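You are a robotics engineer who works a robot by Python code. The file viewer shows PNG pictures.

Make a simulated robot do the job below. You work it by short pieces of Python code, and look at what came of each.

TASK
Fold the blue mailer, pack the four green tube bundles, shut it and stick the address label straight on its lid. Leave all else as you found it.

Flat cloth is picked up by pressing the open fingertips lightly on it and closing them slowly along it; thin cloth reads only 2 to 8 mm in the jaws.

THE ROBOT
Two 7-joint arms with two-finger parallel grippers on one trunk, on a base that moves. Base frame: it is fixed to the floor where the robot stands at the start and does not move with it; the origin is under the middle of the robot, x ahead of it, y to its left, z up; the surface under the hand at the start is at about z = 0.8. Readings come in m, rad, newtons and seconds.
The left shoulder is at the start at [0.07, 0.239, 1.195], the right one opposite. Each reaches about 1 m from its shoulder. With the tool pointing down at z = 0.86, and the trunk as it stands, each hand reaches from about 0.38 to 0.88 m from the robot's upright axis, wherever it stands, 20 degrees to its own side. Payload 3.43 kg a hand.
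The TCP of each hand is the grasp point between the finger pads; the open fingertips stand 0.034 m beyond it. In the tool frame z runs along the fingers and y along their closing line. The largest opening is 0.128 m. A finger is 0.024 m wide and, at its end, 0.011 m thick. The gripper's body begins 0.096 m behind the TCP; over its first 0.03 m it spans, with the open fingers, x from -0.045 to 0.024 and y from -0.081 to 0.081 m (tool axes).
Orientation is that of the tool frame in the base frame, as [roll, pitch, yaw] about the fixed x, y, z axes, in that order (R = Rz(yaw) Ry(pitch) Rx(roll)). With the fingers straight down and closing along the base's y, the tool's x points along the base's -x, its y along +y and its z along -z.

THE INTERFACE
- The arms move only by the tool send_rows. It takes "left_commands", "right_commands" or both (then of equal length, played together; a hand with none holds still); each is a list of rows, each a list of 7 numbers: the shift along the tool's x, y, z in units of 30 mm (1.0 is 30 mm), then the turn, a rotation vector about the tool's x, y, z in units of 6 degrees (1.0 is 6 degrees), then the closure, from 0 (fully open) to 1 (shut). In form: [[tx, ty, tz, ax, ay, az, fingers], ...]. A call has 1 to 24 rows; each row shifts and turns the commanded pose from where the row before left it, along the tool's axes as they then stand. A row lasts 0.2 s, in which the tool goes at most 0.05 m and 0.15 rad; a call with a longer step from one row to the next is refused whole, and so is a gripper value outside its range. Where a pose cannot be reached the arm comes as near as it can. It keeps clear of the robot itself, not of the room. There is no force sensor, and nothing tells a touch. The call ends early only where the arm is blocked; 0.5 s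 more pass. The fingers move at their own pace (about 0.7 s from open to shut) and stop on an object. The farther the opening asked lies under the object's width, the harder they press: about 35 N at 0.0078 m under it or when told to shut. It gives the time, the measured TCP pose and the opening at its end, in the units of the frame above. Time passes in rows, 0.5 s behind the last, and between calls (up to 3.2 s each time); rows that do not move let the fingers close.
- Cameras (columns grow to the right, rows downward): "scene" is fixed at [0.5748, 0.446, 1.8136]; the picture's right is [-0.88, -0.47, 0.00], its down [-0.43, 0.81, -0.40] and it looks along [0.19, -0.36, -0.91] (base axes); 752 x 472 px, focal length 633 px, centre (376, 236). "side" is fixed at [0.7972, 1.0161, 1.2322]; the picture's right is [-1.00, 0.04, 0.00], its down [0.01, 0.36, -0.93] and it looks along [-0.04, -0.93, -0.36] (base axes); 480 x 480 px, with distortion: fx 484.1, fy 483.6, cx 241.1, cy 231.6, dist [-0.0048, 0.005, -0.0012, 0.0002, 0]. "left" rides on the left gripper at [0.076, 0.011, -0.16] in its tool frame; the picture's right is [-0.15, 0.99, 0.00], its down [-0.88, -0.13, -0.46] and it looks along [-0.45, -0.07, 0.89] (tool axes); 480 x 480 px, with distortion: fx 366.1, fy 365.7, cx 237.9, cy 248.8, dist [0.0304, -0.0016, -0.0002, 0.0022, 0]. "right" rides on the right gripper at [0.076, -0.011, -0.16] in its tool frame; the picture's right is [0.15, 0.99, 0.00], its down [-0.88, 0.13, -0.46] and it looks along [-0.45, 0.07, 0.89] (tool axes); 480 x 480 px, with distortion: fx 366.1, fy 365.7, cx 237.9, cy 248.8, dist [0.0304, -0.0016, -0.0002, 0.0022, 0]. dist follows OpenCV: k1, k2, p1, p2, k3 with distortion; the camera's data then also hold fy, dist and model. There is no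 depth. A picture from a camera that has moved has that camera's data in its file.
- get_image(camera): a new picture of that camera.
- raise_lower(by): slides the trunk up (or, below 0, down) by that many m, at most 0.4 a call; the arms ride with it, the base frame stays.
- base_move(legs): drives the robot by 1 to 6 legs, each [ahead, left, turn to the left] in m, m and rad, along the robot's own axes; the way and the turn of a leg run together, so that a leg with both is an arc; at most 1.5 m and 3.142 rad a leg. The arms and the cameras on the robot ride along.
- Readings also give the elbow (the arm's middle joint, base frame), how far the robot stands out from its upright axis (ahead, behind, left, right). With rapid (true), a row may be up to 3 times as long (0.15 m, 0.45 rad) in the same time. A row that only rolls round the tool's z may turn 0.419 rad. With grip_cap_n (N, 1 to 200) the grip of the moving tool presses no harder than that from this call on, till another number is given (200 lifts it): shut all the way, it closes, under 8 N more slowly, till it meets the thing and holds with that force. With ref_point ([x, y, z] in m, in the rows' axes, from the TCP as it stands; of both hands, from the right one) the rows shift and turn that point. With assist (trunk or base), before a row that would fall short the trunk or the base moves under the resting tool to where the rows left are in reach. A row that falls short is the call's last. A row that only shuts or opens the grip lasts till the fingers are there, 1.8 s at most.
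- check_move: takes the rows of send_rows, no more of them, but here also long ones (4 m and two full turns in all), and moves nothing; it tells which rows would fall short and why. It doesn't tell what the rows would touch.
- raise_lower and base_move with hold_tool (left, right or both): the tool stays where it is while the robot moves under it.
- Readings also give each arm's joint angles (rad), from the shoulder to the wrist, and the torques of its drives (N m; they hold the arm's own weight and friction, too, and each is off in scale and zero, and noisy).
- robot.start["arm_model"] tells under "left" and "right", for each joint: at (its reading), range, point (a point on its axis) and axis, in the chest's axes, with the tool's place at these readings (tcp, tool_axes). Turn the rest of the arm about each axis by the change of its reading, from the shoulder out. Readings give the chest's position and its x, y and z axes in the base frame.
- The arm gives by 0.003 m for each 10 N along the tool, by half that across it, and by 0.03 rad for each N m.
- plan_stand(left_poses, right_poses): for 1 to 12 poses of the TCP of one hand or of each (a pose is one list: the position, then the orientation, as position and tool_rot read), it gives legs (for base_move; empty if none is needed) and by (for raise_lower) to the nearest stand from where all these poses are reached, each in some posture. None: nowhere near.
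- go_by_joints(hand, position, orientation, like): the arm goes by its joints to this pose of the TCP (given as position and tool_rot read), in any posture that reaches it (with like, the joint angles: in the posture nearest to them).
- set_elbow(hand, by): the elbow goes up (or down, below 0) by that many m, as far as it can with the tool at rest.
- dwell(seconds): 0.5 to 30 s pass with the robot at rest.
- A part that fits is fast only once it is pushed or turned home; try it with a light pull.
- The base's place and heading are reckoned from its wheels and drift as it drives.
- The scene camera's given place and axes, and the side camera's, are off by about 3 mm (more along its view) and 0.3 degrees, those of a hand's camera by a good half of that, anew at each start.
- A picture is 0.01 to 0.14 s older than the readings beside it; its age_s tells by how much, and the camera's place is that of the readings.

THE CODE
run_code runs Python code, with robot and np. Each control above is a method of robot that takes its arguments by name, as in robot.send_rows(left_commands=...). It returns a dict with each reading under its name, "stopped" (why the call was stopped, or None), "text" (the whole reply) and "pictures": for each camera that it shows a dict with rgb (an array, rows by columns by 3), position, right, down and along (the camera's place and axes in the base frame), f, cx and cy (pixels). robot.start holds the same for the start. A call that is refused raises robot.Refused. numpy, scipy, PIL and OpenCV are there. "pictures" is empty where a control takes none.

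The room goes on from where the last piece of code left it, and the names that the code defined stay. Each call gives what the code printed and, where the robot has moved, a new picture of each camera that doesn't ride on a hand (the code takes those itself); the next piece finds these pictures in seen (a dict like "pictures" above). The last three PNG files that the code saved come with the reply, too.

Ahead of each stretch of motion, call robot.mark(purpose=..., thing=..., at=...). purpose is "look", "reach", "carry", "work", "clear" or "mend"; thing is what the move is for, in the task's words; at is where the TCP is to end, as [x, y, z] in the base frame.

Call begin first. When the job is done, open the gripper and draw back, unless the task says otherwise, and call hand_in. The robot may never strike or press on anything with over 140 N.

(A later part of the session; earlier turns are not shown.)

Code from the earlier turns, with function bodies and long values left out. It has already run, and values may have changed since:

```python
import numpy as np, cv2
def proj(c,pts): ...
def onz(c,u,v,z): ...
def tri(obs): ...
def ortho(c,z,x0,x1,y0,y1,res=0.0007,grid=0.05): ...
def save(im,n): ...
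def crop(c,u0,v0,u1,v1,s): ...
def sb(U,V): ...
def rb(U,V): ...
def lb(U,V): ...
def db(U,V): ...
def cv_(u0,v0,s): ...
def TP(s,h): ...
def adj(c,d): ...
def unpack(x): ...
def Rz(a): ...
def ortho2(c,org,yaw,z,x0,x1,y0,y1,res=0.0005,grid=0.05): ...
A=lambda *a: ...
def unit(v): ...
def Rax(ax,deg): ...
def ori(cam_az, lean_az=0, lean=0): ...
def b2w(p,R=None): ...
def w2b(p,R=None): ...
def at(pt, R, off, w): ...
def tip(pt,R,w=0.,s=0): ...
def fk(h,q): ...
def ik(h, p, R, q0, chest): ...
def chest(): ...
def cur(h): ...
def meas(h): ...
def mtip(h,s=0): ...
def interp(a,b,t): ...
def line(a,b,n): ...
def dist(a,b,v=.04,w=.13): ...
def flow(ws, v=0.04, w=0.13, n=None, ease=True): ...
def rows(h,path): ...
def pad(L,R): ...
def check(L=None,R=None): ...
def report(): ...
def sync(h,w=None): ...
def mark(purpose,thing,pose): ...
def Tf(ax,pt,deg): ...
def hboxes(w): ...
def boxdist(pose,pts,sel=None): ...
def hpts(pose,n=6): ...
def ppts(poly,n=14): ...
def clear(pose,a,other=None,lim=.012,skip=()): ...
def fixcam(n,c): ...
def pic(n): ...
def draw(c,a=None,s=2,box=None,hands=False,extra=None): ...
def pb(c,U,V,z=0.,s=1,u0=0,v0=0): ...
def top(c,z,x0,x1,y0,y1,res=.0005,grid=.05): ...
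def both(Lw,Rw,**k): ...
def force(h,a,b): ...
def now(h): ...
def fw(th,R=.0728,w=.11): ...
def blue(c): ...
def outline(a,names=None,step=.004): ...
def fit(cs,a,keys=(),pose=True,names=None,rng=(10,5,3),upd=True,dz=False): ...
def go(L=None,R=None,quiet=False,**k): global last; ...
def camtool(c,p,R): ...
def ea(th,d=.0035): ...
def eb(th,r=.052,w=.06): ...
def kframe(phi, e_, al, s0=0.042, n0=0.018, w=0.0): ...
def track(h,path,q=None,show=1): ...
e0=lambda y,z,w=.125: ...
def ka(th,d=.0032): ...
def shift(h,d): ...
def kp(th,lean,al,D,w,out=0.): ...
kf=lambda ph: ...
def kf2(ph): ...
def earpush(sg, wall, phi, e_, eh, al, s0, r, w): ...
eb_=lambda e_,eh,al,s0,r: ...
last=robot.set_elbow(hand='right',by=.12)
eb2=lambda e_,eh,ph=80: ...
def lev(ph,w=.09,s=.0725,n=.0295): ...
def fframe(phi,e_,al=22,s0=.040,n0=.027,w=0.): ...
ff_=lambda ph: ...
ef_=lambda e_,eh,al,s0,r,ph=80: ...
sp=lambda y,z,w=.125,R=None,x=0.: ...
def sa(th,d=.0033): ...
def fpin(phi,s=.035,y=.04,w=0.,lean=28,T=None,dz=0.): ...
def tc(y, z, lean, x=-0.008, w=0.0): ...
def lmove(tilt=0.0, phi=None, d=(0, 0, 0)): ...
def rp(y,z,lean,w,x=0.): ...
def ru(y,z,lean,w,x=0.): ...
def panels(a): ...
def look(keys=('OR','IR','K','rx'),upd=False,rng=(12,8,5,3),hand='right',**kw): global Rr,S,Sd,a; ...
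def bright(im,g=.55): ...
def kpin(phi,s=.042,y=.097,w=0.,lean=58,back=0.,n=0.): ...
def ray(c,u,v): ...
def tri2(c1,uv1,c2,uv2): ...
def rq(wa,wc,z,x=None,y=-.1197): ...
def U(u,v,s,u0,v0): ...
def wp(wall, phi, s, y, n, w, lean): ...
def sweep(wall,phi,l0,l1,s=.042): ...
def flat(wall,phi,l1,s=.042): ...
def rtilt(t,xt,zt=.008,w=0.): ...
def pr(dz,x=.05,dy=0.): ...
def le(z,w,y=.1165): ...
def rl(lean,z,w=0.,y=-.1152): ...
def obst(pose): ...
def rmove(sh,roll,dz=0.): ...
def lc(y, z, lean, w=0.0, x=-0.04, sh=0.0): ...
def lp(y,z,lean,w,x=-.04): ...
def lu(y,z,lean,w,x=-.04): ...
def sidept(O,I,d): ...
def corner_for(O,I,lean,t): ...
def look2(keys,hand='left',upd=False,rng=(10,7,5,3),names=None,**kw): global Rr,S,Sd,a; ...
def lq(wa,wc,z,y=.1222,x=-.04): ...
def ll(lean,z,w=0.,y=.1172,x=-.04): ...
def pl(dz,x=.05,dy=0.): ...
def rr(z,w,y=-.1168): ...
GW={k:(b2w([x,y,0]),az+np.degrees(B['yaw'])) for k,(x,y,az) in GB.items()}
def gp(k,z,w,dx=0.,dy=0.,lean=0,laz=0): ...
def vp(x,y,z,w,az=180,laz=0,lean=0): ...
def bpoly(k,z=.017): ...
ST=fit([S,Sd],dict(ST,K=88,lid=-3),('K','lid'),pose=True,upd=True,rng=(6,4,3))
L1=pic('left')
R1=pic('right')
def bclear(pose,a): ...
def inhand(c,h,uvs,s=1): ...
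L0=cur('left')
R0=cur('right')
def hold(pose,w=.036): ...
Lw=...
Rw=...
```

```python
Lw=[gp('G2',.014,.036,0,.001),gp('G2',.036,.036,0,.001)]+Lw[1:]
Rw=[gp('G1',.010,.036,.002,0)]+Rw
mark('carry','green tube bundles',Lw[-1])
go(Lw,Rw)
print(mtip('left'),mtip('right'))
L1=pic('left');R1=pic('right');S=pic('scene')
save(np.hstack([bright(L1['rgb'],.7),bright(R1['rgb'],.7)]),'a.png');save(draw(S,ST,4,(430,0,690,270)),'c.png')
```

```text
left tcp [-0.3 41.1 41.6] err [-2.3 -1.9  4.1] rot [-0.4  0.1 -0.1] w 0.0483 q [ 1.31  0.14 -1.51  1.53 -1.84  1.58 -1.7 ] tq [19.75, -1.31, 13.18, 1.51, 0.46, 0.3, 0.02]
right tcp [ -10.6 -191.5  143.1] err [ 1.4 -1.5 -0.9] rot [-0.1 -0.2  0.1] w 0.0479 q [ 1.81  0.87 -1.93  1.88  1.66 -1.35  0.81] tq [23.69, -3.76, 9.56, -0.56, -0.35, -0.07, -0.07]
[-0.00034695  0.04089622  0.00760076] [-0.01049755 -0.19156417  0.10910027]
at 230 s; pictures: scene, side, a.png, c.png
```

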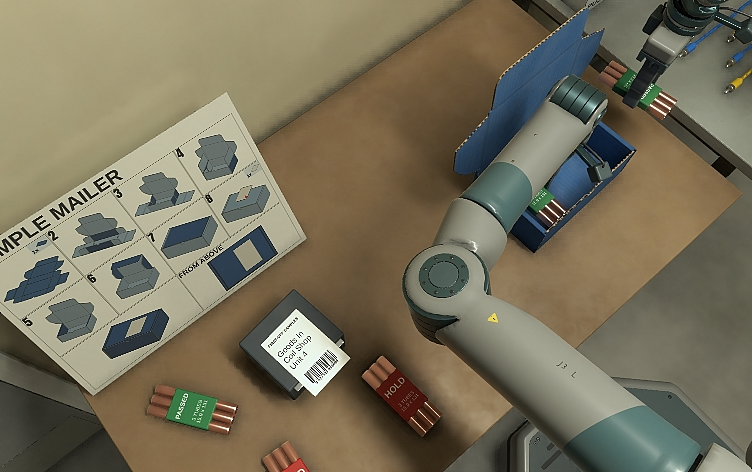

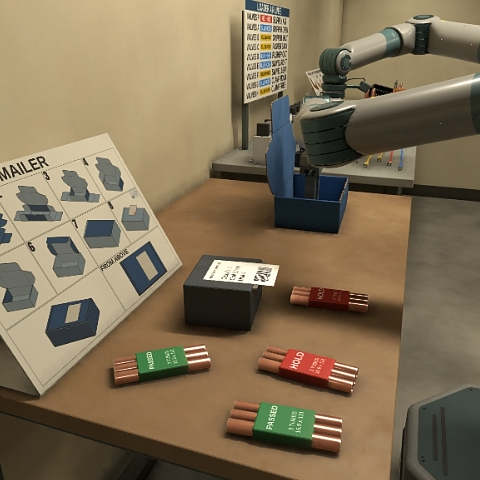

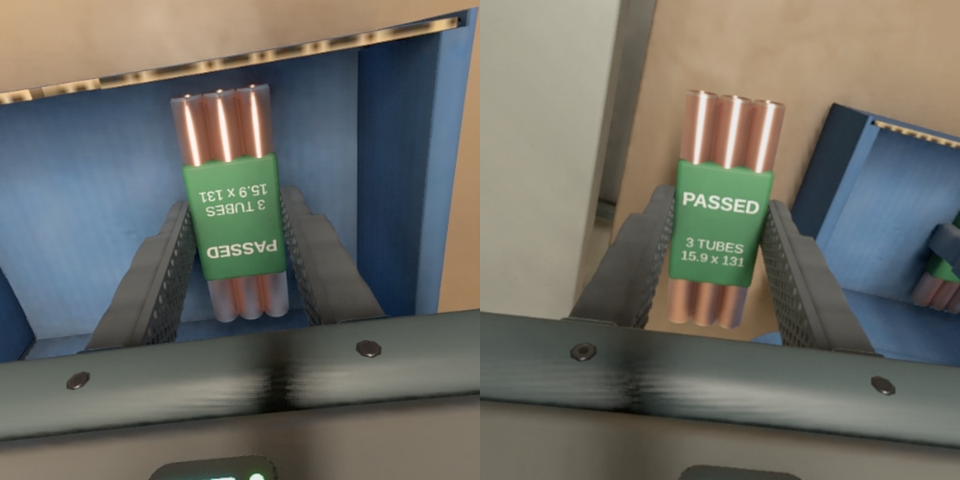

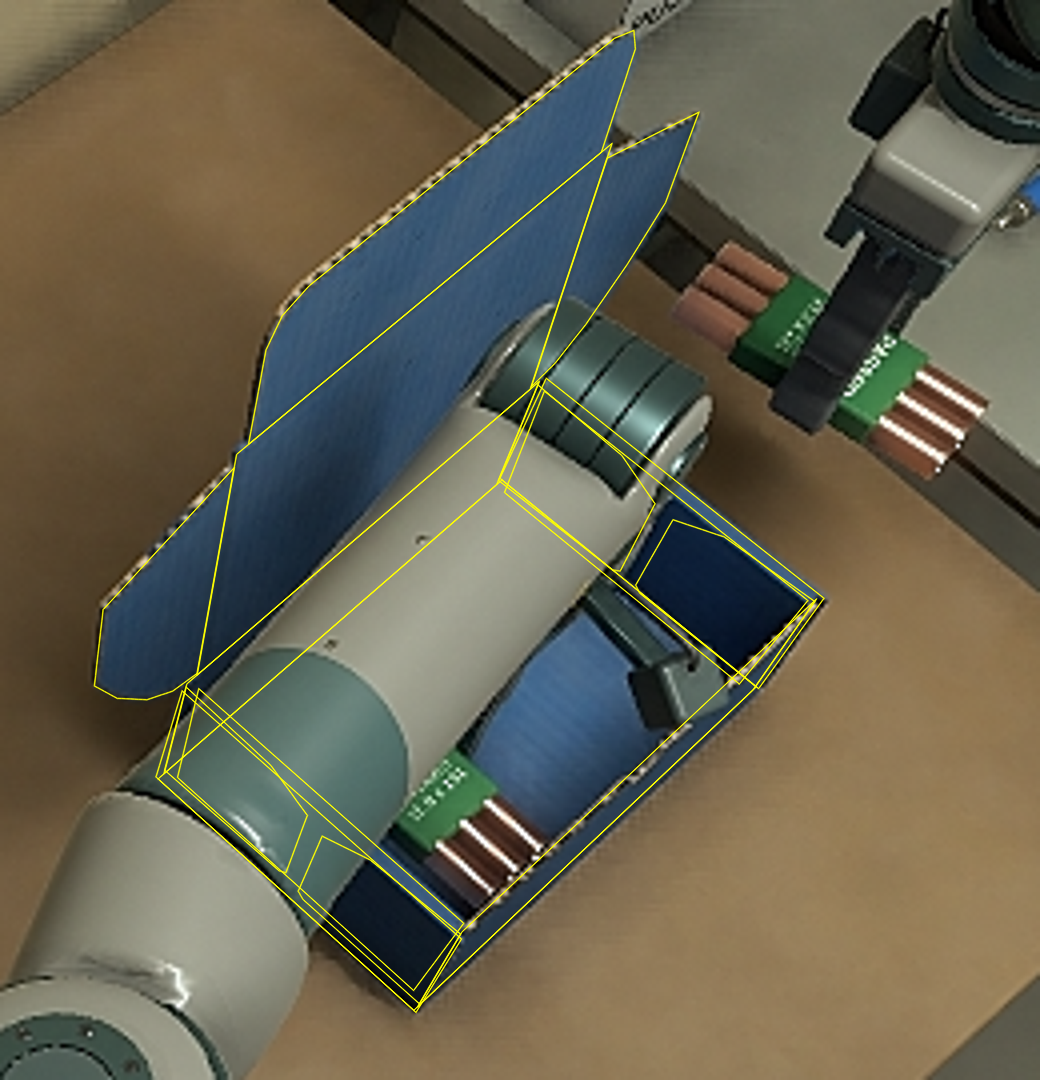

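```python
L0=cur('left');R0=cur('right')
Lw=[vp(.007,.043,.003,.036),vp(.007,.043,.002,.036),vp(.007,.043,.002,.064)]
Lw+=flow([Lw[-1],vp(.005,.044,.045,.066),vp(-.002,.06,.10,.068),vp(-.02,.15,.112,.07),vp(-.07,.45,.108,.074),gp('G3',.085,.076,0,-.07),gp('G3',.055,.076)],v=.046)
Rw=[R0]*4+flow([R0,vp(-.008,-.13,.11,.036,183),vp(.002,-.052,.098,.036),vp(.005,-.038,.045,.036),vp(.005,-.038,.014,.036)],n=len(Lw)-10)+[vp(.005,-.038,.005,.036),vp(.005,-.038,.002,.036),vp(.005,-.038,.0015,.036)]
print(len(Lw),len(Rw))
Lp,Rp_=pad(Lw,Rw)
for p,q in zip(Rp_,Lp): print((p[0]*1000).round(),clear(p,ST,q,lim=.012),bclear(p,ST),(q[0]*1000).round(),clear(q,ST,lim=.012),obst(q))
t=check(Lw,Rw)
```

```text
23 20
[ -12. -190.  144.] {'hand': ('body', 93), 'zmin': np.float64(110.0)} {} [ 7. 43. 37.] {'base': ('tip-', np.float64(2.0)), 'zmin': np.float64(3.0)} {'board': 335, 'disp': 350, 'label': 365}
[ -12. -190.  144.] {'hand': ('body', 93), 'zmin': np.float64(110.0)} {} [ 7. 43. 36.] {'base': ('tip-', np.float64(1.0)), 'zmin': np.float64(2.0)} {'board': 335, 'disp': 349, 'label': 365}
[ -12. -190.  144.] {'hand': ('body', 93), 'zmin': np.float64(110.0)} {} [ 7. 43. 36.] {'base': ('tip-', np.float64(1.0)), 'zmin': np.float64(2.0)} {'board': 335, 'disp': 349, 'label': 365}
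[ -12. -190.  144.] {'hand': ('body', 85), 'zmin': np.float64(110.0)} {} [ 6. 43. 62.] {'zmin': np.float64(28.3)} {'board': 342, 'disp': 354, 'label': 370}
[ -11. -179.  144.] {'hand': ('body', 62), 'zmin': np.float64(110.0)} {} [  2.  49. 109.] {'zmin': np.float64(75.3)} {'board': 355, 'disp': 364, 'label': 378}
[ -10. -160.  144.] {'hand': ('body', 62), 'zmin': np.float64(110.0)} {'dR': 25} [ -4.  67. 137.] {'zmin': np.float64(102.9)} {'board': 355, 'disp': 356, 'label': 371}
[  -9. -141.  144.] {'hand': ('body', 86), 'zmin': np.float64(110.0)} {'lid': 25, 'dR': 22} [-13. 110. 144.] {'zmin': np.float64(110.0)} {'board': 334, 'disp': 316, 'label': 331}
[  -7. -122.  144.] {'hand': ('body', 116), 'zmin': np.float64(109.9)} {'lid': 22, 'dR': 20} [-21. 157. 146.] {'zmin': np.float64(112.0)} {'board': 309, 'disp': 269, 'label': 284}
[  -5. -101.  143.] {'hand': ('body', 138), 'zmin': np.float64(108.6)} {'lid': 18, 'dR': 18} [-29. 200. 146.] {'zmin': np.float64(111.9)} {'board': 290, 'disp': 228, 'label': 241}
[ -2. -80. 140.] {'hand': ('body', 160), 'zmin': np.float64(105.9)} {'F': 23, 'lid': 15, 'dR': 16, 'IR': 23} [-38. 242. 146.] {'zmin': np.float64(111.6)} {'board': 278, 'disp': 188, 'label': 199}
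[  0. -62. 136.] {'hand': ('body', 185), 'zmin': np.float64(102.1)} {'F': 21, 'K': 22, 'lid': 13} [-46. 285. 145.] {'zmin': np.float64(111.1)} {'board': 272, 'disp': 150, 'label': 158}
[  2. -51. 131.] {'hand': ('body', 217), 'zmin': np.float64(97.1)} {'F': 18, 'K': 17, 'lid': 11} [-54. 328. 144.] {'zmin': np.float64(110.5)} {'board': 272, 'disp': 116, 'label': 118}
[  4. -44. 117.] {'hand': ('body', 254), 'zmin': np.float64(83.0)} {'F': 13, 'K': 8, 'lid': 8} [-61. 372. 144.] {'zmin': np.float64(109.7)} {'board': 278, 'disp': 89, 'label': 83}
[  5. -39.  96.] {'hand': ('body', 293), 'zmin': np.float64(61.5)} {'F': 14, 'K': 7, 'lid': 8} [-66. 415. 143.] {'zmin': np.float64(108.8)} {'board': 283, 'disp': 79, 'label': 59}
[  5. -38.  75.] {'hand': ('body', 336), 'zmin': np.float64(41.2)} {'F': 14, 'K': 6} [-71. 458. 142.] {'zmin': np.float64(107.8)} {'board': 286, 'disp': 78, 'label': 56}
[  5. -38.  57.] {'hand': ('body', 382), 'zmin': np.float64(22.5)} {'base': 18, 'F': 14, 'K': 5} [-74. 501. 140.] {'zmin': np.float64(106.2)} {'board': 291, 'disp': 75, 'label': 55}
[  5. -38.  48.] {'hand': ('body', 427), 'zmin': np.float64(14.0)} {'base': 9, 'F': 14, 'K': 5} [-78. 545. 138.] {'zmin': np.float64(103.6)} {'board': 296, 'disp': 74, 'label': 59}
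[  5. -38.  39.] {'base': ('tip-', np.float64(4.0)), 'hand': ('body', 471), 'zmin': np.float64(5.0)} {'base': 0, 'F': 15, 'K': 5} [-81. 589. 134.] {'zmin': np.float64(100.1)} {'board': 299, 'disp': 78, 'label': 56}
[  5. -38.  36.] {'base': ('tip-', np.float64(1.0)), 'hand': ('body', 515), 'zmin': np.float64(2.0)} {'base': -3, 'F': 15, 'K': 5} [-84. 633. 129.] {'zmin': np.float64(95.5)} {'board': 302, 'disp': 74, 'label': 61}
[  5. -38.  36.] {'base': ('tip-', np.float64(0.5)), 'hand': ('body', 557), 'zmin': np.float64(1.5)} {'base': -3, 'F': 15, 'K': 5} [-85. 676. 124.] {'zmin': np.float64(89.7)} {'board': 304, 'disp': 86, 'label': 87}
[  5. -38.  36.] {'base': ('tip-', np.float64(0.5)), 'hand': ('body', 598), 'zmin': np.float64(1.5)} {'base': -3, 'F': 15, 'K': 5} [-85. 717. 116.] {'zmin': np.float64(82.1)} {'board': 304, 'disp': 112, 'label': 121}
[  5. -38.  36.] {'base': ('tip-', np.float64(0.5)), 'hand': ('body', 636), 'zmin': np.float64(1.5)} {'base': -3, 'F': 15, 'K': 5} [-85. 757.  98.] {'zmin': np.float64(64.3)} {'board': 302, 'disp': 140, 'label': 154}
[  5. -38.  36.] {'base': ('tip-', np.float64(0.5)), 'hand': ('body', 654), 'zmin': np.float64(1.5)} {'base': -3, 'F': 15, 'K': 5} [-85. 775.  89.] {'zmin': np.float64(55.0)} {'board': 301, 'disp': 154, 'label': 169}
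every row is in reach
at 230 s; pictures: scene, side
```

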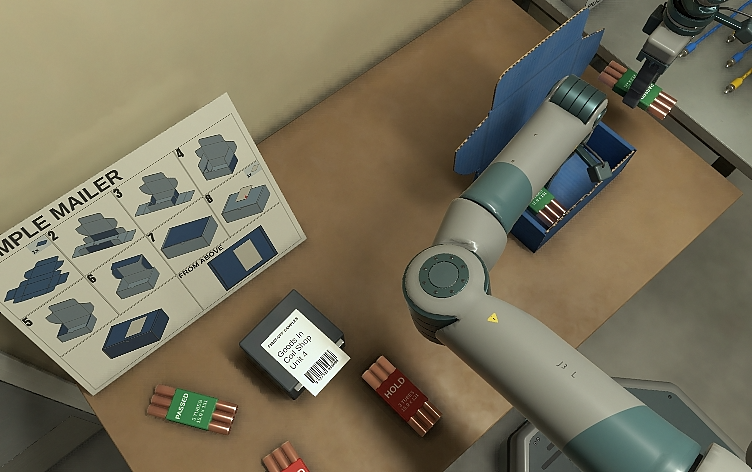

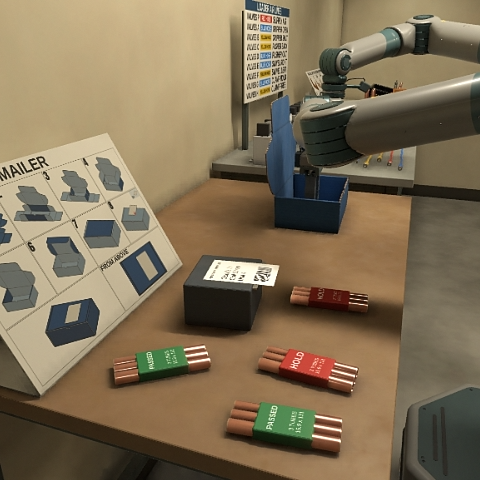

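```python
Rw=[R0]*4+flow([R0,vp(-.008,-.13,.11,.036,183),vp(0,-.052,.098,.036),vp(.002,-.038,.045,.036),vp(.002,-.038,.014,.036)],n=len(Lw)-7)+[vp(.002,-.038,.006,.036),vp(.002,-.038,.003,.036),vp(.002,-.038,.003,.036)]
mark('carry','green tube bundles',Rw[-1])
go(Lw,Rw)
print(mtip('left'),mtip('right'))
L1=pic('left');R1=pic('right');S=pic('scene')
save(draw(L1,None,2,extra=bpoly('G3')),'a.png');save(bright(draw(R1,ST,2),.7),'b.png');save(draw(S,ST,4,(430,0,690,270)),'c.png')
```

```text
left tcp [-85.5 772.7  89.6] err [-0.1 -2.2  0.6] rot [-0.1 -0.2  0.2] w 0.0761 q [ 1.15  1.53 -1.3   1.63 -1.6   1.41 -2.94] tq [8.25, 6.57, 14.28, -1.23, 0.32, 0.28, 0.01]
right tcp [  2.4 -37.8  39.8] err [0.4 0.2 2.8] rot [-0.3  0.1  0.2] w 0.0479 q [ 1.63  0.52 -1.97  1.78  1.54 -1.2   1.19] tq [24.92, 0.0, 6.63, -0.5, -0.51, -0.16, 0.08]
[-0.08535079  0.77259843  0.05560039] [ 0.00241629 -0.03792207  0.00580038]
at 237 s; pictures: scene, side, a.png, b.png, c.png
```

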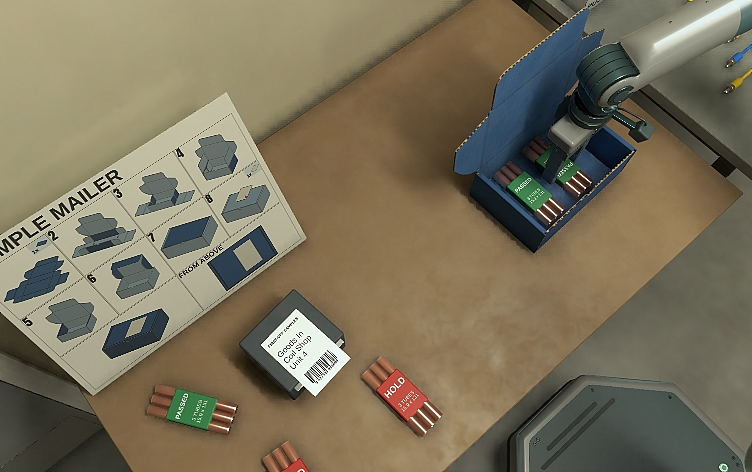

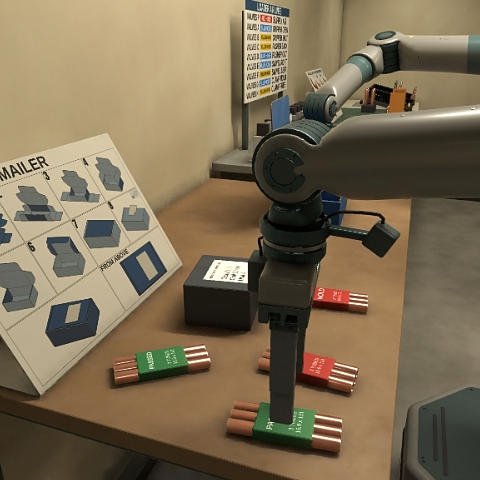

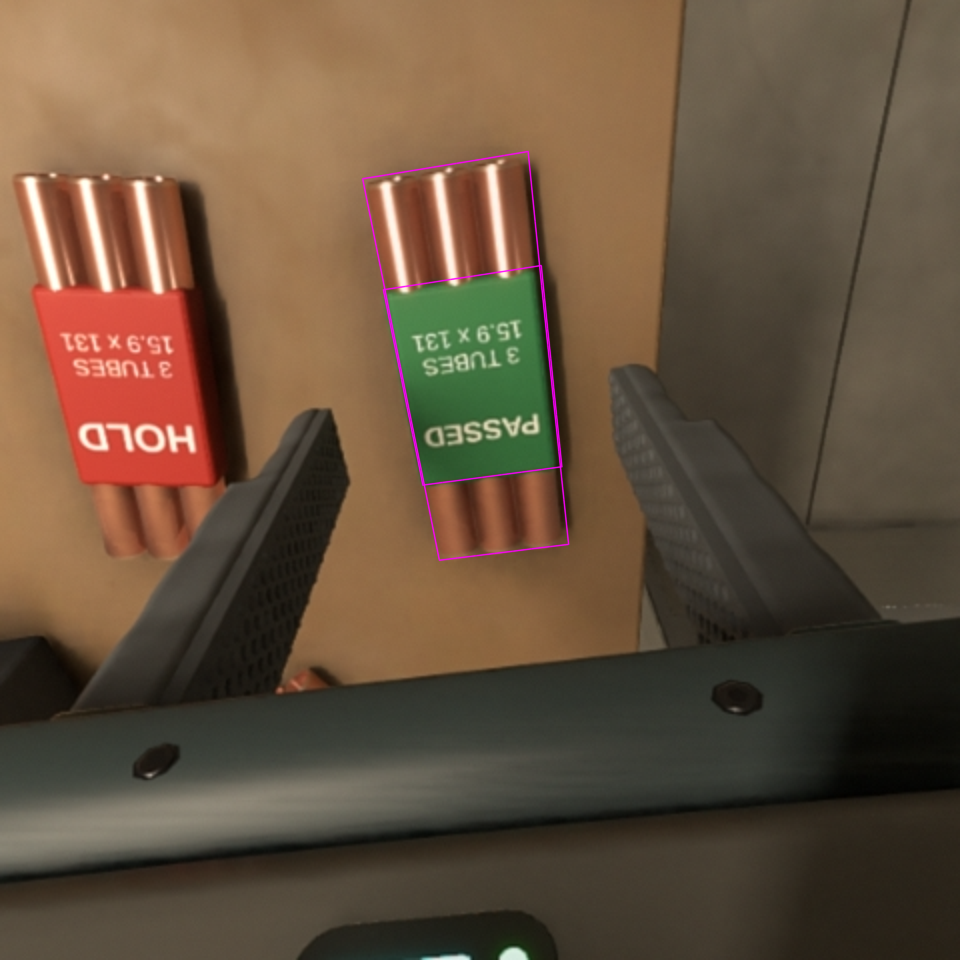

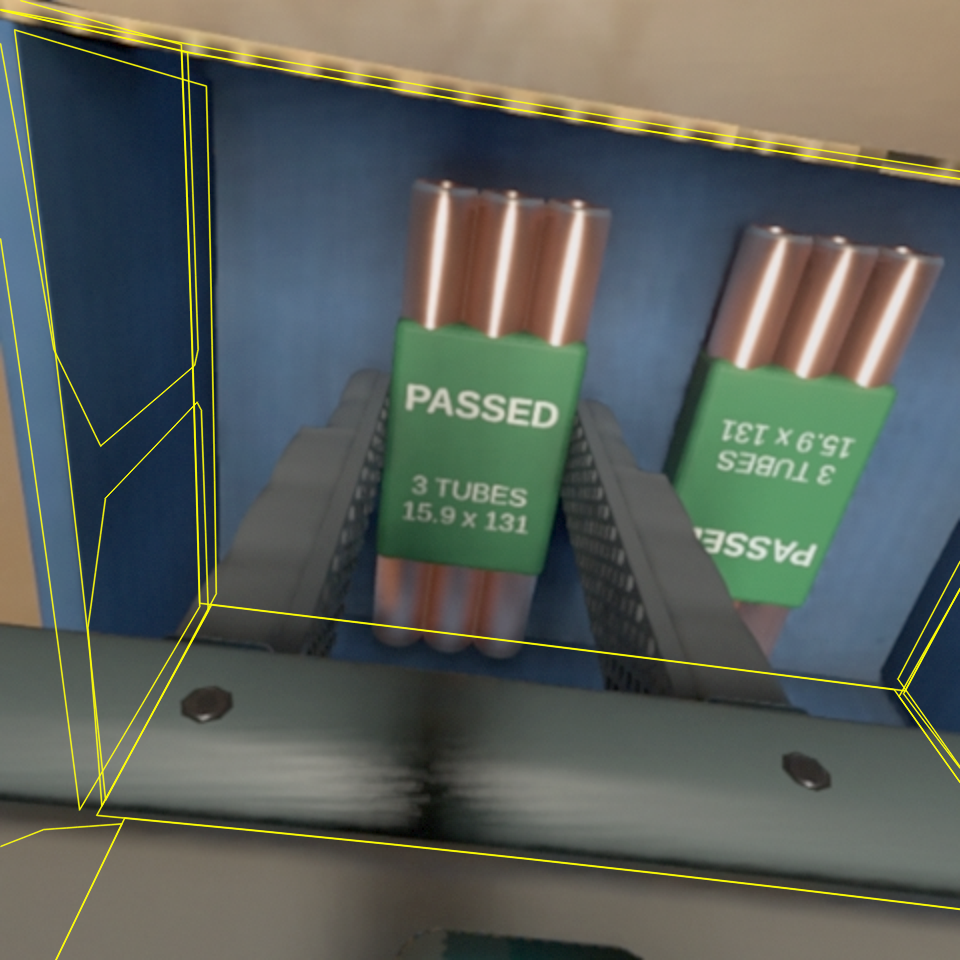

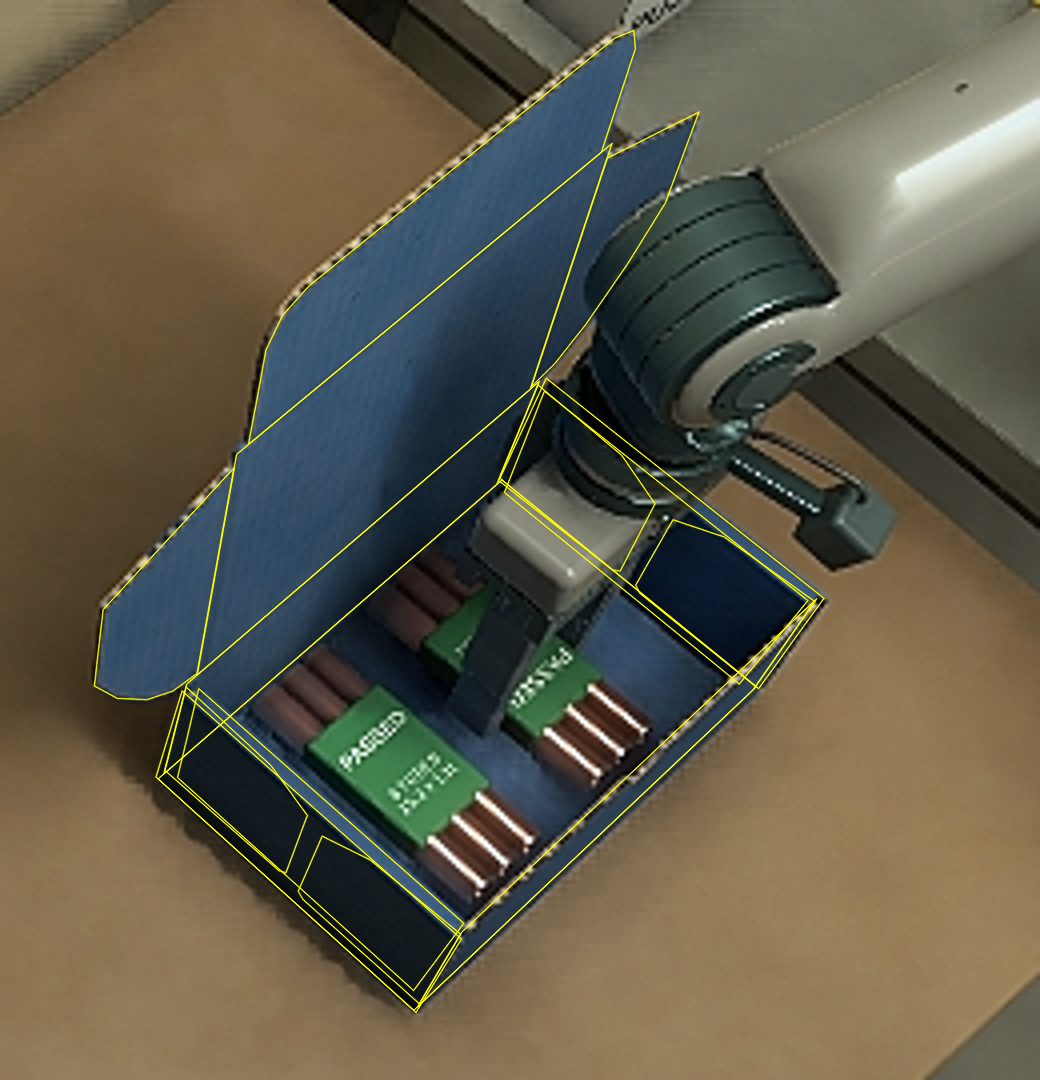

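```python
L0=cur('left');R0=cur('right')
print([ (pb(R1,u,v,.0194,2)*1000).round(1) for u,v in((400,320),(586,344),(541,575),(378,556),(707,357),(894,385),(803,605))])
RW0=vp(.045,-.235,.185,.08,270,-90,25)
Rw=[vp(.002,-.038,.0025,.062)]+flow([vp(.002,-.038,.0025,.062),vp(.001,-.039,.045,.064),vp(-.005,-.055,.105,.066,184),vp(-.02,-.15,.15,.074,212,-90,10),vp(.005,-.225,.178,.08,250,-90,20),RW0],v=.04,w=.13)
Lw=[gp('G3',z,w,0,.002) for z,w in((.043,.074),(.028,.072),(.015,.07),(.006,.066),(.001,.062),(.001,.054),(.001,.036),(.001,.036))]
print(len(Rw))
for p in Rw: print((p[0]*1000).round(),clear(p,ST,lim=.02))
t=check(Lw,Rw)
L_=Lw[-1]
Lw2=flow([L_,gp('G3',.04,.036,0,-.002),gp('G3',.095,.036,.004,-.06),vp(-.075,.52,.112,.036),vp(-.04,.25,.112,.036),vp(-.008,.05,.108,.036),vp(.004,-.028,.092,.036),vp(.006,-.036,.05,.036),vp(.006,-.036,.03,.036)],v=.046)+[vp(.006,-.036,.022,.036),vp(.006,-.036,.019,.036)]
print(len(Lw2))
for p in Lw2: print((p[0]*1000).round(),clear(p,ST,RW0,lim=.012),bclear(p,ST),obst(p))
```

```text
[array([-28.5, -62.3,  19.4]), array([-29.3, -16.7,  19.4]), array([ 38.1, -15.1,  19.4]), array([ 38.8, -61.8,  19.4]), array([-30.4,  13.3,  19.4]), array([-30.1,  60.7,  19.4]), array([36.8, 61.6, 19.4])]
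17
[  2. -38.  37.] {'base': ('tip-', np.float64(1.5)), 'zmin': np.float64(2.5)}
[  2. -38.  60.] {'zmin': np.float64(26.0)}
[ -0. -42. 100.] {'zmin': np.float64(66.3)}
[ -5. -54. 137.] {'zmin': np.float64(103.1)}
[ -9. -72. 154.] {'zmin': np.float64(117.8)}
[-14. -99. 166.] {'zmin': np.float64(127.9)}
[ -18. -127.  175.] {'zmin': np.float64(135.2)}
[ -20. -152.  182.] {'zmin': np.float64(140.8)}
[ -19. -171.  189.] {'zmin': np.float64(146.5)}
[ -16. -189.  195.] {'zmin': np.float64(152.0)}
[ -12. -206.  200.] {'zmin': np.float64(157.1)}
[  -6. -221.  204.] {'zmin': np.float64(161.7)}
[   1. -232.  208.] {'zmin': np.float64(165.9)}
[   8. -239.  211.] {'zmin': np.float64(169.9)}
[  21. -245.  213.] {'zmin': np.float64(174.2)}
[  37. -249.  215.] {'zmin': np.float64(178.3)}
[  45. -249.  216.] {'zmin': np.float64(179.9)}
every row is in reach
25
[-85. 775.  62.] {'hand': ('body', 921), 'zmin': np.float64(27.5)} {} {'board': 299, 'disp': 146, 'label': 162}
[-84. 759.  99.] {'hand': ('body', 905), 'zmin': np.float64(64.6)} {} {'board': 303, 'disp': 159, 'label': 173}
[-82. 723. 127.] {'hand': ('body', 869), 'zmin': np.float64(92.5)} {} {'board': 306, 'disp': 132, 'label': 145}
[-80. 686. 134.] {'hand': ('body', 832), 'zmin': np.float64(100.2)} {} {'board': 305, 'disp': 104, 'label': 113}
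[-79. 645. 140.] {'hand': ('body', 791), 'zmin': np.float64(105.6)} {} {'board': 304, 'disp': 81, 'label': 81}
[-78. 601. 143.] {'hand': ('body', 747), 'zmin': np.float64(109.3)} {} {'board': 302, 'disp': 76, 'label': 60}
[-77. 556. 145.] {'hand': ('body', 702), 'zmin': np.float64(111.4)} {} {'board': 299, 'disp': 76, 'label': 61}
[-75. 513. 146.] {'hand': ('body', 659), 'zmin': np.float64(112.0)} {} {'board': 296, 'disp': 79, 'label': 59}
[-71. 471. 146.] {'hand': ('body', 617), 'zmin': np.float64(112.0)} {} {'board': 290, 'disp': 81, 'label': 60}
[-67. 429. 146.] {'hand': ('body', 575), 'zmin': np.float64(112.0)} {} {'board': 284, 'disp': 82, 'label': 63}
[-61. 387. 146.] {'hand': ('body', 533), 'zmin': np.float64(112.0)} {} {'board': 279, 'disp': 92, 'label': 86}
[-55. 345. 146.] {'hand': ('body', 491), 'zmin': np.float64(112.0)} {} {'board': 274, 'disp': 118, 'label': 120}
[-48. 303. 146.] {'hand': ('body', 450), 'zmin': np.float64(112.0)} {} {'board': 274, 'disp': 151, 'label': 158}
[-42. 262. 146.] {'hand': ('body', 408), 'zmin': np.float64(112.0)} {} {'board': 281, 'disp': 188, 'label': 198}
[-35. 220. 146.] {'hand': ('body', 366), 'zmin': np.float64(111.9)} {} {'board': 294, 'disp': 227, 'label': 239}
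[-29. 178. 146.] {'hand': ('body', 325), 'zmin': np.float64(111.5)} {} {'board': 312, 'disp': 267, 'label': 280}
[-22. 136. 145.] {'hand': ('body', 284), 'zmin': np.float64(110.7)} {} {'board': 329, 'disp': 302, 'label': 316}
[-15.  94. 144.] {'hand': ('body', 242), 'zmin': np.float64(109.6)} {} {'board': 348, 'disp': 337, 'label': 351}
[ -8.  53. 142.] {'hand': ('body', 202), 'zmin': np.float64(108.1)} {'F': 25, 'lid': 22} {'board': 370, 'disp': 373, 'label': 388}
[ -1.   5. 137.] {'hand': ('body', 154), 'zmin': np.float64(103.3)} {'F': 21, 'K': 24, 'lid': 15} {'board': 399, 'disp': 415, 'label': 429}
[  4. -28. 125.] {'hand': ('body', 119), 'zmin': np.float64(91.4)} {'F': 15, 'K': 11, 'lid': 8} {'board': 418, 'disp': 441, 'label': 456}
[  6. -36.  83.] {'hand': ('body', 107), 'zmin': np.float64(49.1)} {'F': 15, 'K': 5, 'lid': 18} {'board': 412, 'disp': 436, 'label': 452}
[  6. -36.  64.] {'hand': ('body', 107), 'zmin': np.float64(30.0)} {'F': 15, 'K': 4} {'board': 408, 'disp': 432, 'label': 448}
[  6. -36.  56.] {'hand': ('body', 107), 'zmin': np.float64(22.0)} {'base': 17, 'F': 15, 'K': 4} {'board': 406, 'disp': 431, 'label': 446}
[  6. -36.  53.] {'hand': ('body', 108), 'zmin': np.float64(19.0)} {'base': 14, 'F': 15, 'K': 4} {'board': 405, 'disp': 430, 'label': 445}
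at 237 s; pictures: scene, side
```

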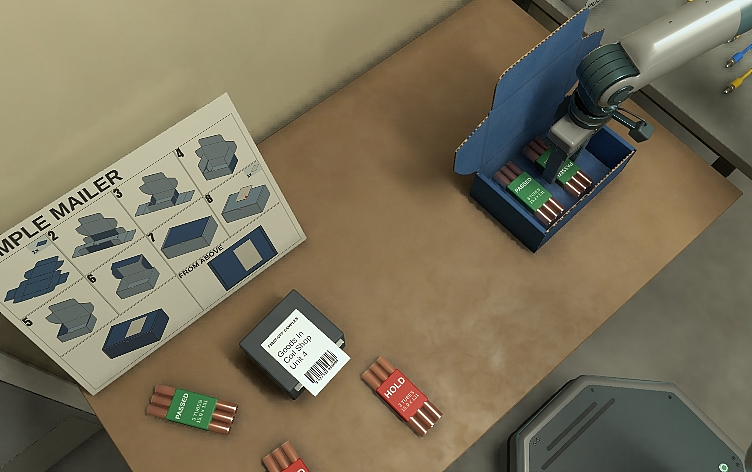

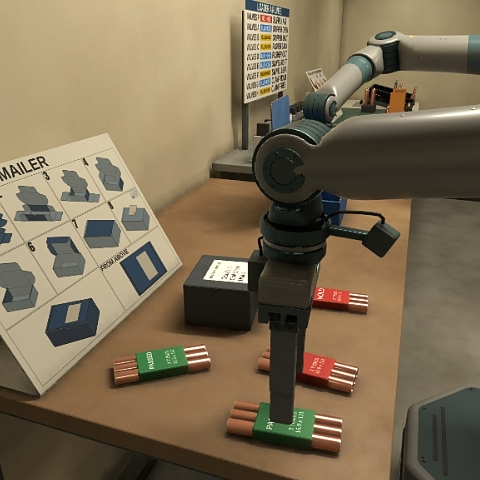

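```python
mark('reach','green tube bundles',Lw[-1])
go(Lw,Rw[:8],quiet=True)
L1=pic('left');zg=mtip('left')[2];print(last['left_grip_width'],mtip('left'),w2b(GW['G3'][0]))
if .046<last['left_grip_width']<.051:
    Lw2=Lw2[:-3]+[vp(.006,-.036,.032,.036),vp(.006,-.036,.023,.036),vp(.006,-.036,zg+.0194-.0035,.036)]
    mark('carry','green tube bundles',Lw2[-1])
    go(Lw2[1:] if len(Lw2)>24 and False else Lw2,Rw[8:])
    print(mtip('left'),zg+.0194)
L2=pic('left');S=pic('scene')
save(np.hstack([L1['rgb'],bright(L2['rgb'],.7)]),'a.png');save(draw(S,ST,4,(430,0,690,270)),'c.png')
```

```text
0.0483 [-0.0841217   0.77320122  0.00280037] [-0.08536182  0.77488834  0.        ]
left tcp [  4.6 -39.6  56.1] err [-1.4 -3.6  3.4] rot [-0.1  0.1 -0.1] w 0.0483 q [ 1.34 -0.05 -1.51  1.32 -1.82  1.58 -1.73] tq [20.7, -2.72, 13.95, 1.97, 0.53, 0.21, 0.04]
right tcp [  45.4 -250.5  215. ] err [ 0.4 -1.2 -0.8] rot [ 0.  -0.3  0.1] w 0.0788 q [ 1.69  0.99 -1.65  1.49  2.03 -1.4  -1.16] tq [24.29, -2.75, 9.65, -0.17, 0.01, 0.21, -0.09]
[ 0.0046066  -0.03964561  0.02210013] 0.02220037242037866
at 246 s; pictures: scene, side, a.png, c.png
```

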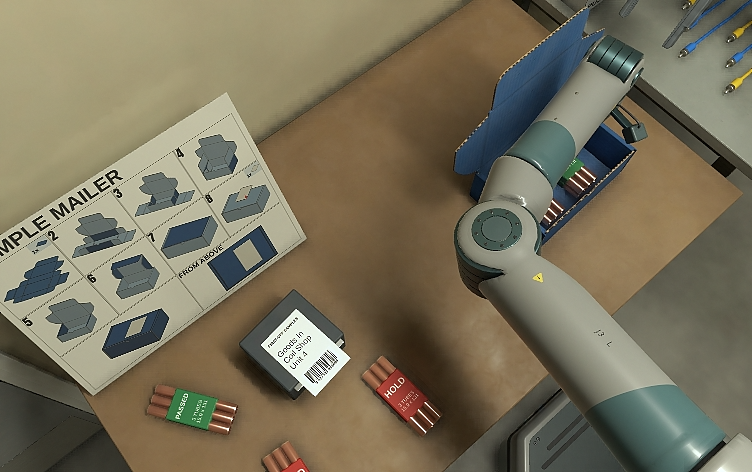

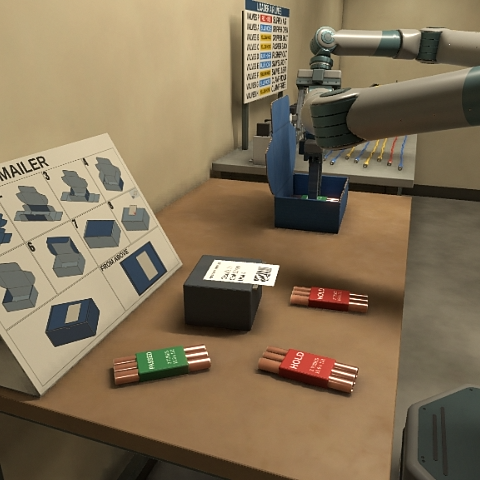

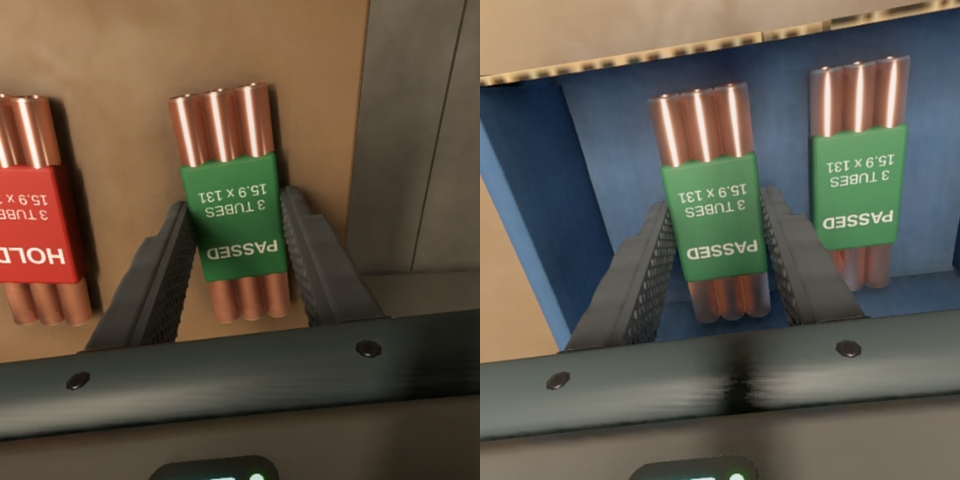

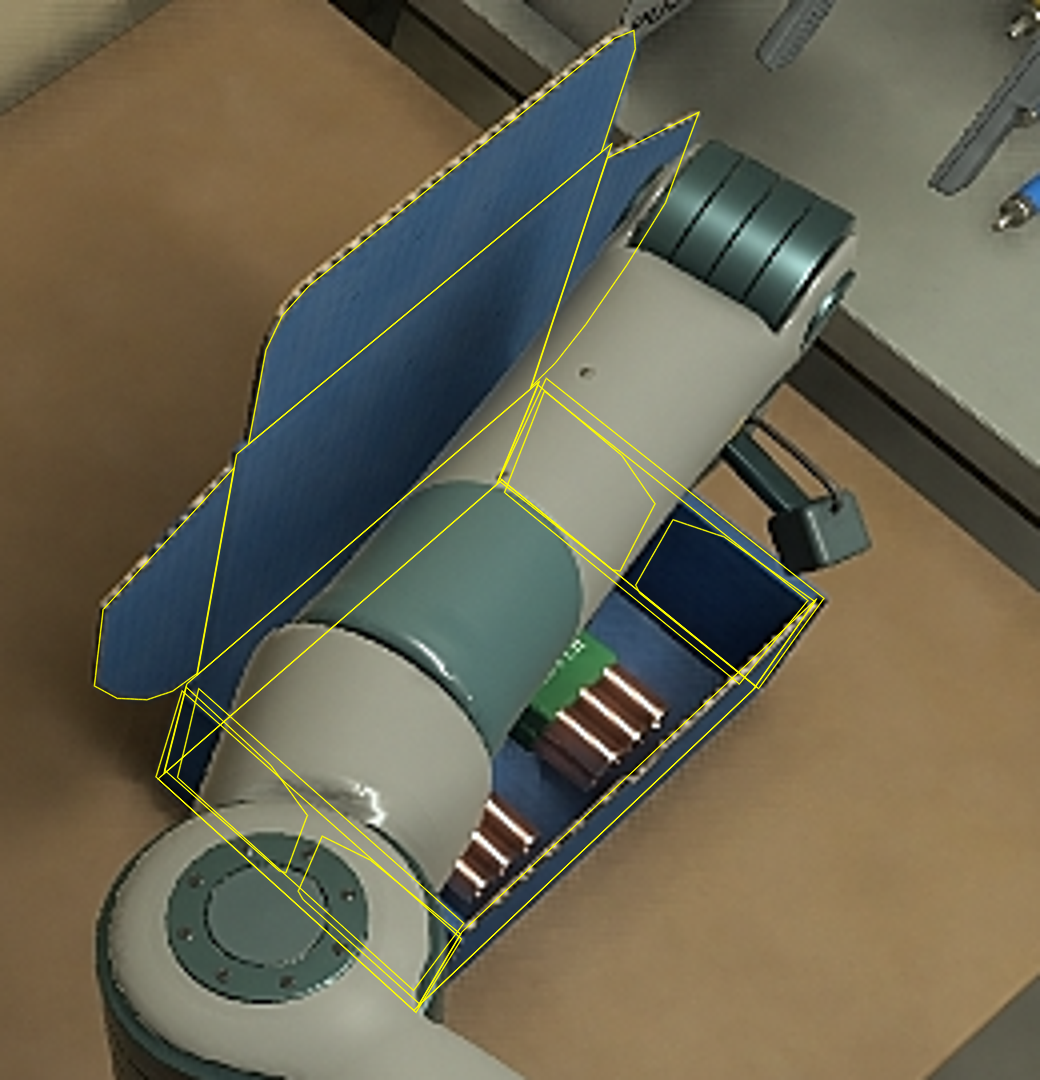

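```python
print([ (pb(L2,u,v,.0194,1)*1000).round(1) for u,v in((333,138),(427,125),(415,243))])
L0=cur('left');Lo=(L0[0]+A(0,0,-.0005),L0[1],.064)
Lw=[Lo]+flow([Lo,vp(.005,-.035,.055,.066),vp(-.002,-.015,.10,.068),vp(-.012,.12,.112,.07),vp(-.005,.25,.114,.072,185),vp(.05,.52,.116,.074,203),gp('G4',.095,.076,-.012,-.045),gp('G4',.05,.076,0,.002)],v=.047)
Lg=[gp('G4',z,w,0,.002) for z,w in((.03,.074),(.015,.07),(.006,.066),(.001,.062),(.001,.054),(.001,.036),(.001,.036))]
print(len(Lw))
for p in Lw+Lg[-1:]: print((p[0]*1000).round(),clear(p,ST,RW0,lim=.02),obst(p))
t=check(Lw+Lg[-3:-2],None)
if 'every row' in t and min(min(obst(p).values()) for p in Lw+Lg)>15:
    mark('reach','green tube bundles',Lg[-1])
    go(Lw+Lg,None)
    L1=pic('left');zg=mtip('left')[2];print(last['left_grip_width'],mtip('left'),w2b(GW['G4'][0]))
    S=pic('scene');save(L1['rgb'],'a.png');save(draw(S,ST,4,(430,0,690,270)),'c.png')
```

```text
[array([-28.8,  18.1,  19.4]), array([-27.9,  64.9,  19.4]), array([39.3, 63.7, 19.4])]
22
[  6. -36.  52.] {'base': ('tip-', np.float64(17.2)), 'hand': ('body', 108), 'zmin': np.float64(18.2)} {'board': 405, 'disp': 430, 'label': 445}
[  5. -35.  78.] {'hand': ('body', 108), 'zmin': np.float64(43.8)} {'board': 411, 'disp': 435, 'label': 450}
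[  1. -25. 122.] {'hand': ('body', 121), 'zmin': np.float64(88.1)} {'board': 417, 'disp': 437, 'label': 452}
[ -4.   1. 138.] {'hand': ('body', 150), 'zmin': np.float64(103.8)} {'board': 404, 'disp': 419, 'label': 433}
[ -8.  42. 142.] {'hand': ('body', 191), 'zmin': np.float64(108.5)} {'board': 378, 'disp': 382, 'label': 397}
[-11.  89. 145.] {'hand': ('body', 238), 'zmin': np.float64(111.0)} {'board': 349, 'disp': 335, 'label': 350}
[-12. 134. 146.] {'hand': ('body', 282), 'zmin': np.float64(112.3)} {'board': 318, 'disp': 292, 'label': 307}
[-10. 176. 147.] {'hand': ('body', 323), 'zmin': np.float64(113.1)} {'board': 291, 'disp': 250, 'label': 265}
[ -8. 218. 148.] {'hand': ('body', 364), 'zmin': np.float64(113.7)} {'board': 267, 'disp': 208, 'label': 223}
[ -4. 260. 148.] {'hand': ('body', 405), 'zmin': np.float64(114.1)} {'board': 248, 'disp': 166, 'label': 182}
[  1. 301. 149.] {'hand': ('body', 445), 'zmin': np.float64(114.5)} {'board': 235, 'disp': 126, 'label': 142}
[  8. 343. 149.] {'hand': ('body', 486), 'zmin': np.float64(115.0)} {'board': 225, 'disp': 87, 'label': 103}
[ 17. 385. 149.] {'hand': ('body', 527), 'zmin': np.float64(115.3)} {'board': 208, 'disp': 55, 'label': 68}
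[ 26. 426. 150.] {'hand': ('body', 569), 'zmin': np.float64(115.7)} {'board': 192, 'disp': 43, 'label': 45}
[ 37. 467. 150.] {'hand': ('body', 610), 'zmin': np.float64(115.9)} {'board': 183, 'disp': 43, 'label': 44}
[ 47. 508. 150.] {'hand': ('body', 651), 'zmin': np.float64(116.0)} {'board': 175, 'disp': 43, 'label': 44}
[ 58. 549. 149.] {'hand': ('body', 692), 'zmin': np.float64(115.1)} {'board': 165, 'disp': 42, 'label': 43}
[ 71. 591. 145.] {'hand': ('body', 734), 'zmin': np.float64(110.8)} {'board': 152, 'disp': 38, 'label': 39}
[ 84. 631. 138.] {'hand': ('body', 774), 'zmin': np.float64(103.5)} {'board': 138, 'disp': 31, 'label': 35}
[ 95. 667. 127.] {'hand': ('cam', 807), 'zmin': np.float64(93.5)} {'board': 124, 'disp': 33, 'label': 57}
[103. 697. 100.] {'hand': ('cam', 835), 'zmin': np.float64(66.1)} {'board': 105, 'disp': 57, 'label': 83}
[106. 710.  84.] {'hand': ('cam', 847), 'zmin': np.float64(50.0)} {'board': 95, 'disp': 64, 'label': 92}
[106. 710.  35.] {'hand': ('cam', 846), 'zmin': np.float64(1.0)} {'board': 92, 'disp': 70, 'label': 90}
every row is in reach
left tcp [104.8 707.8  34.5] err [-1.  -1.9 -0.5] rot [-0.2 -0.  -0.1] w 0.0483 q [ 1.24  1.01 -1.34  1.04 -1.69  1.44 -2.5 ] tq [16.44, 3.44, 11.63, -0.08, 0.63, 0.1, 0.0]
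right tcp [  45.4 -250.6  215.8] err [ 0.4 -1.3 -0. ] rot [ 0.  -0.3  0.1] w 0.0788 q [ 1.69  0.99 -1.65  1.49  2.03 -1.4  -1.16] tq [23.94, -3.03, 9.74, -0.29, -0.01, 0.2, -0.06]
0.0483 [1.04798521e-01 7.07674703e-01 5.00287421e-04] [0.10575094 0.70770827 0.        ]
at 255 s; pictures: scene, side, a.png, c.png
```

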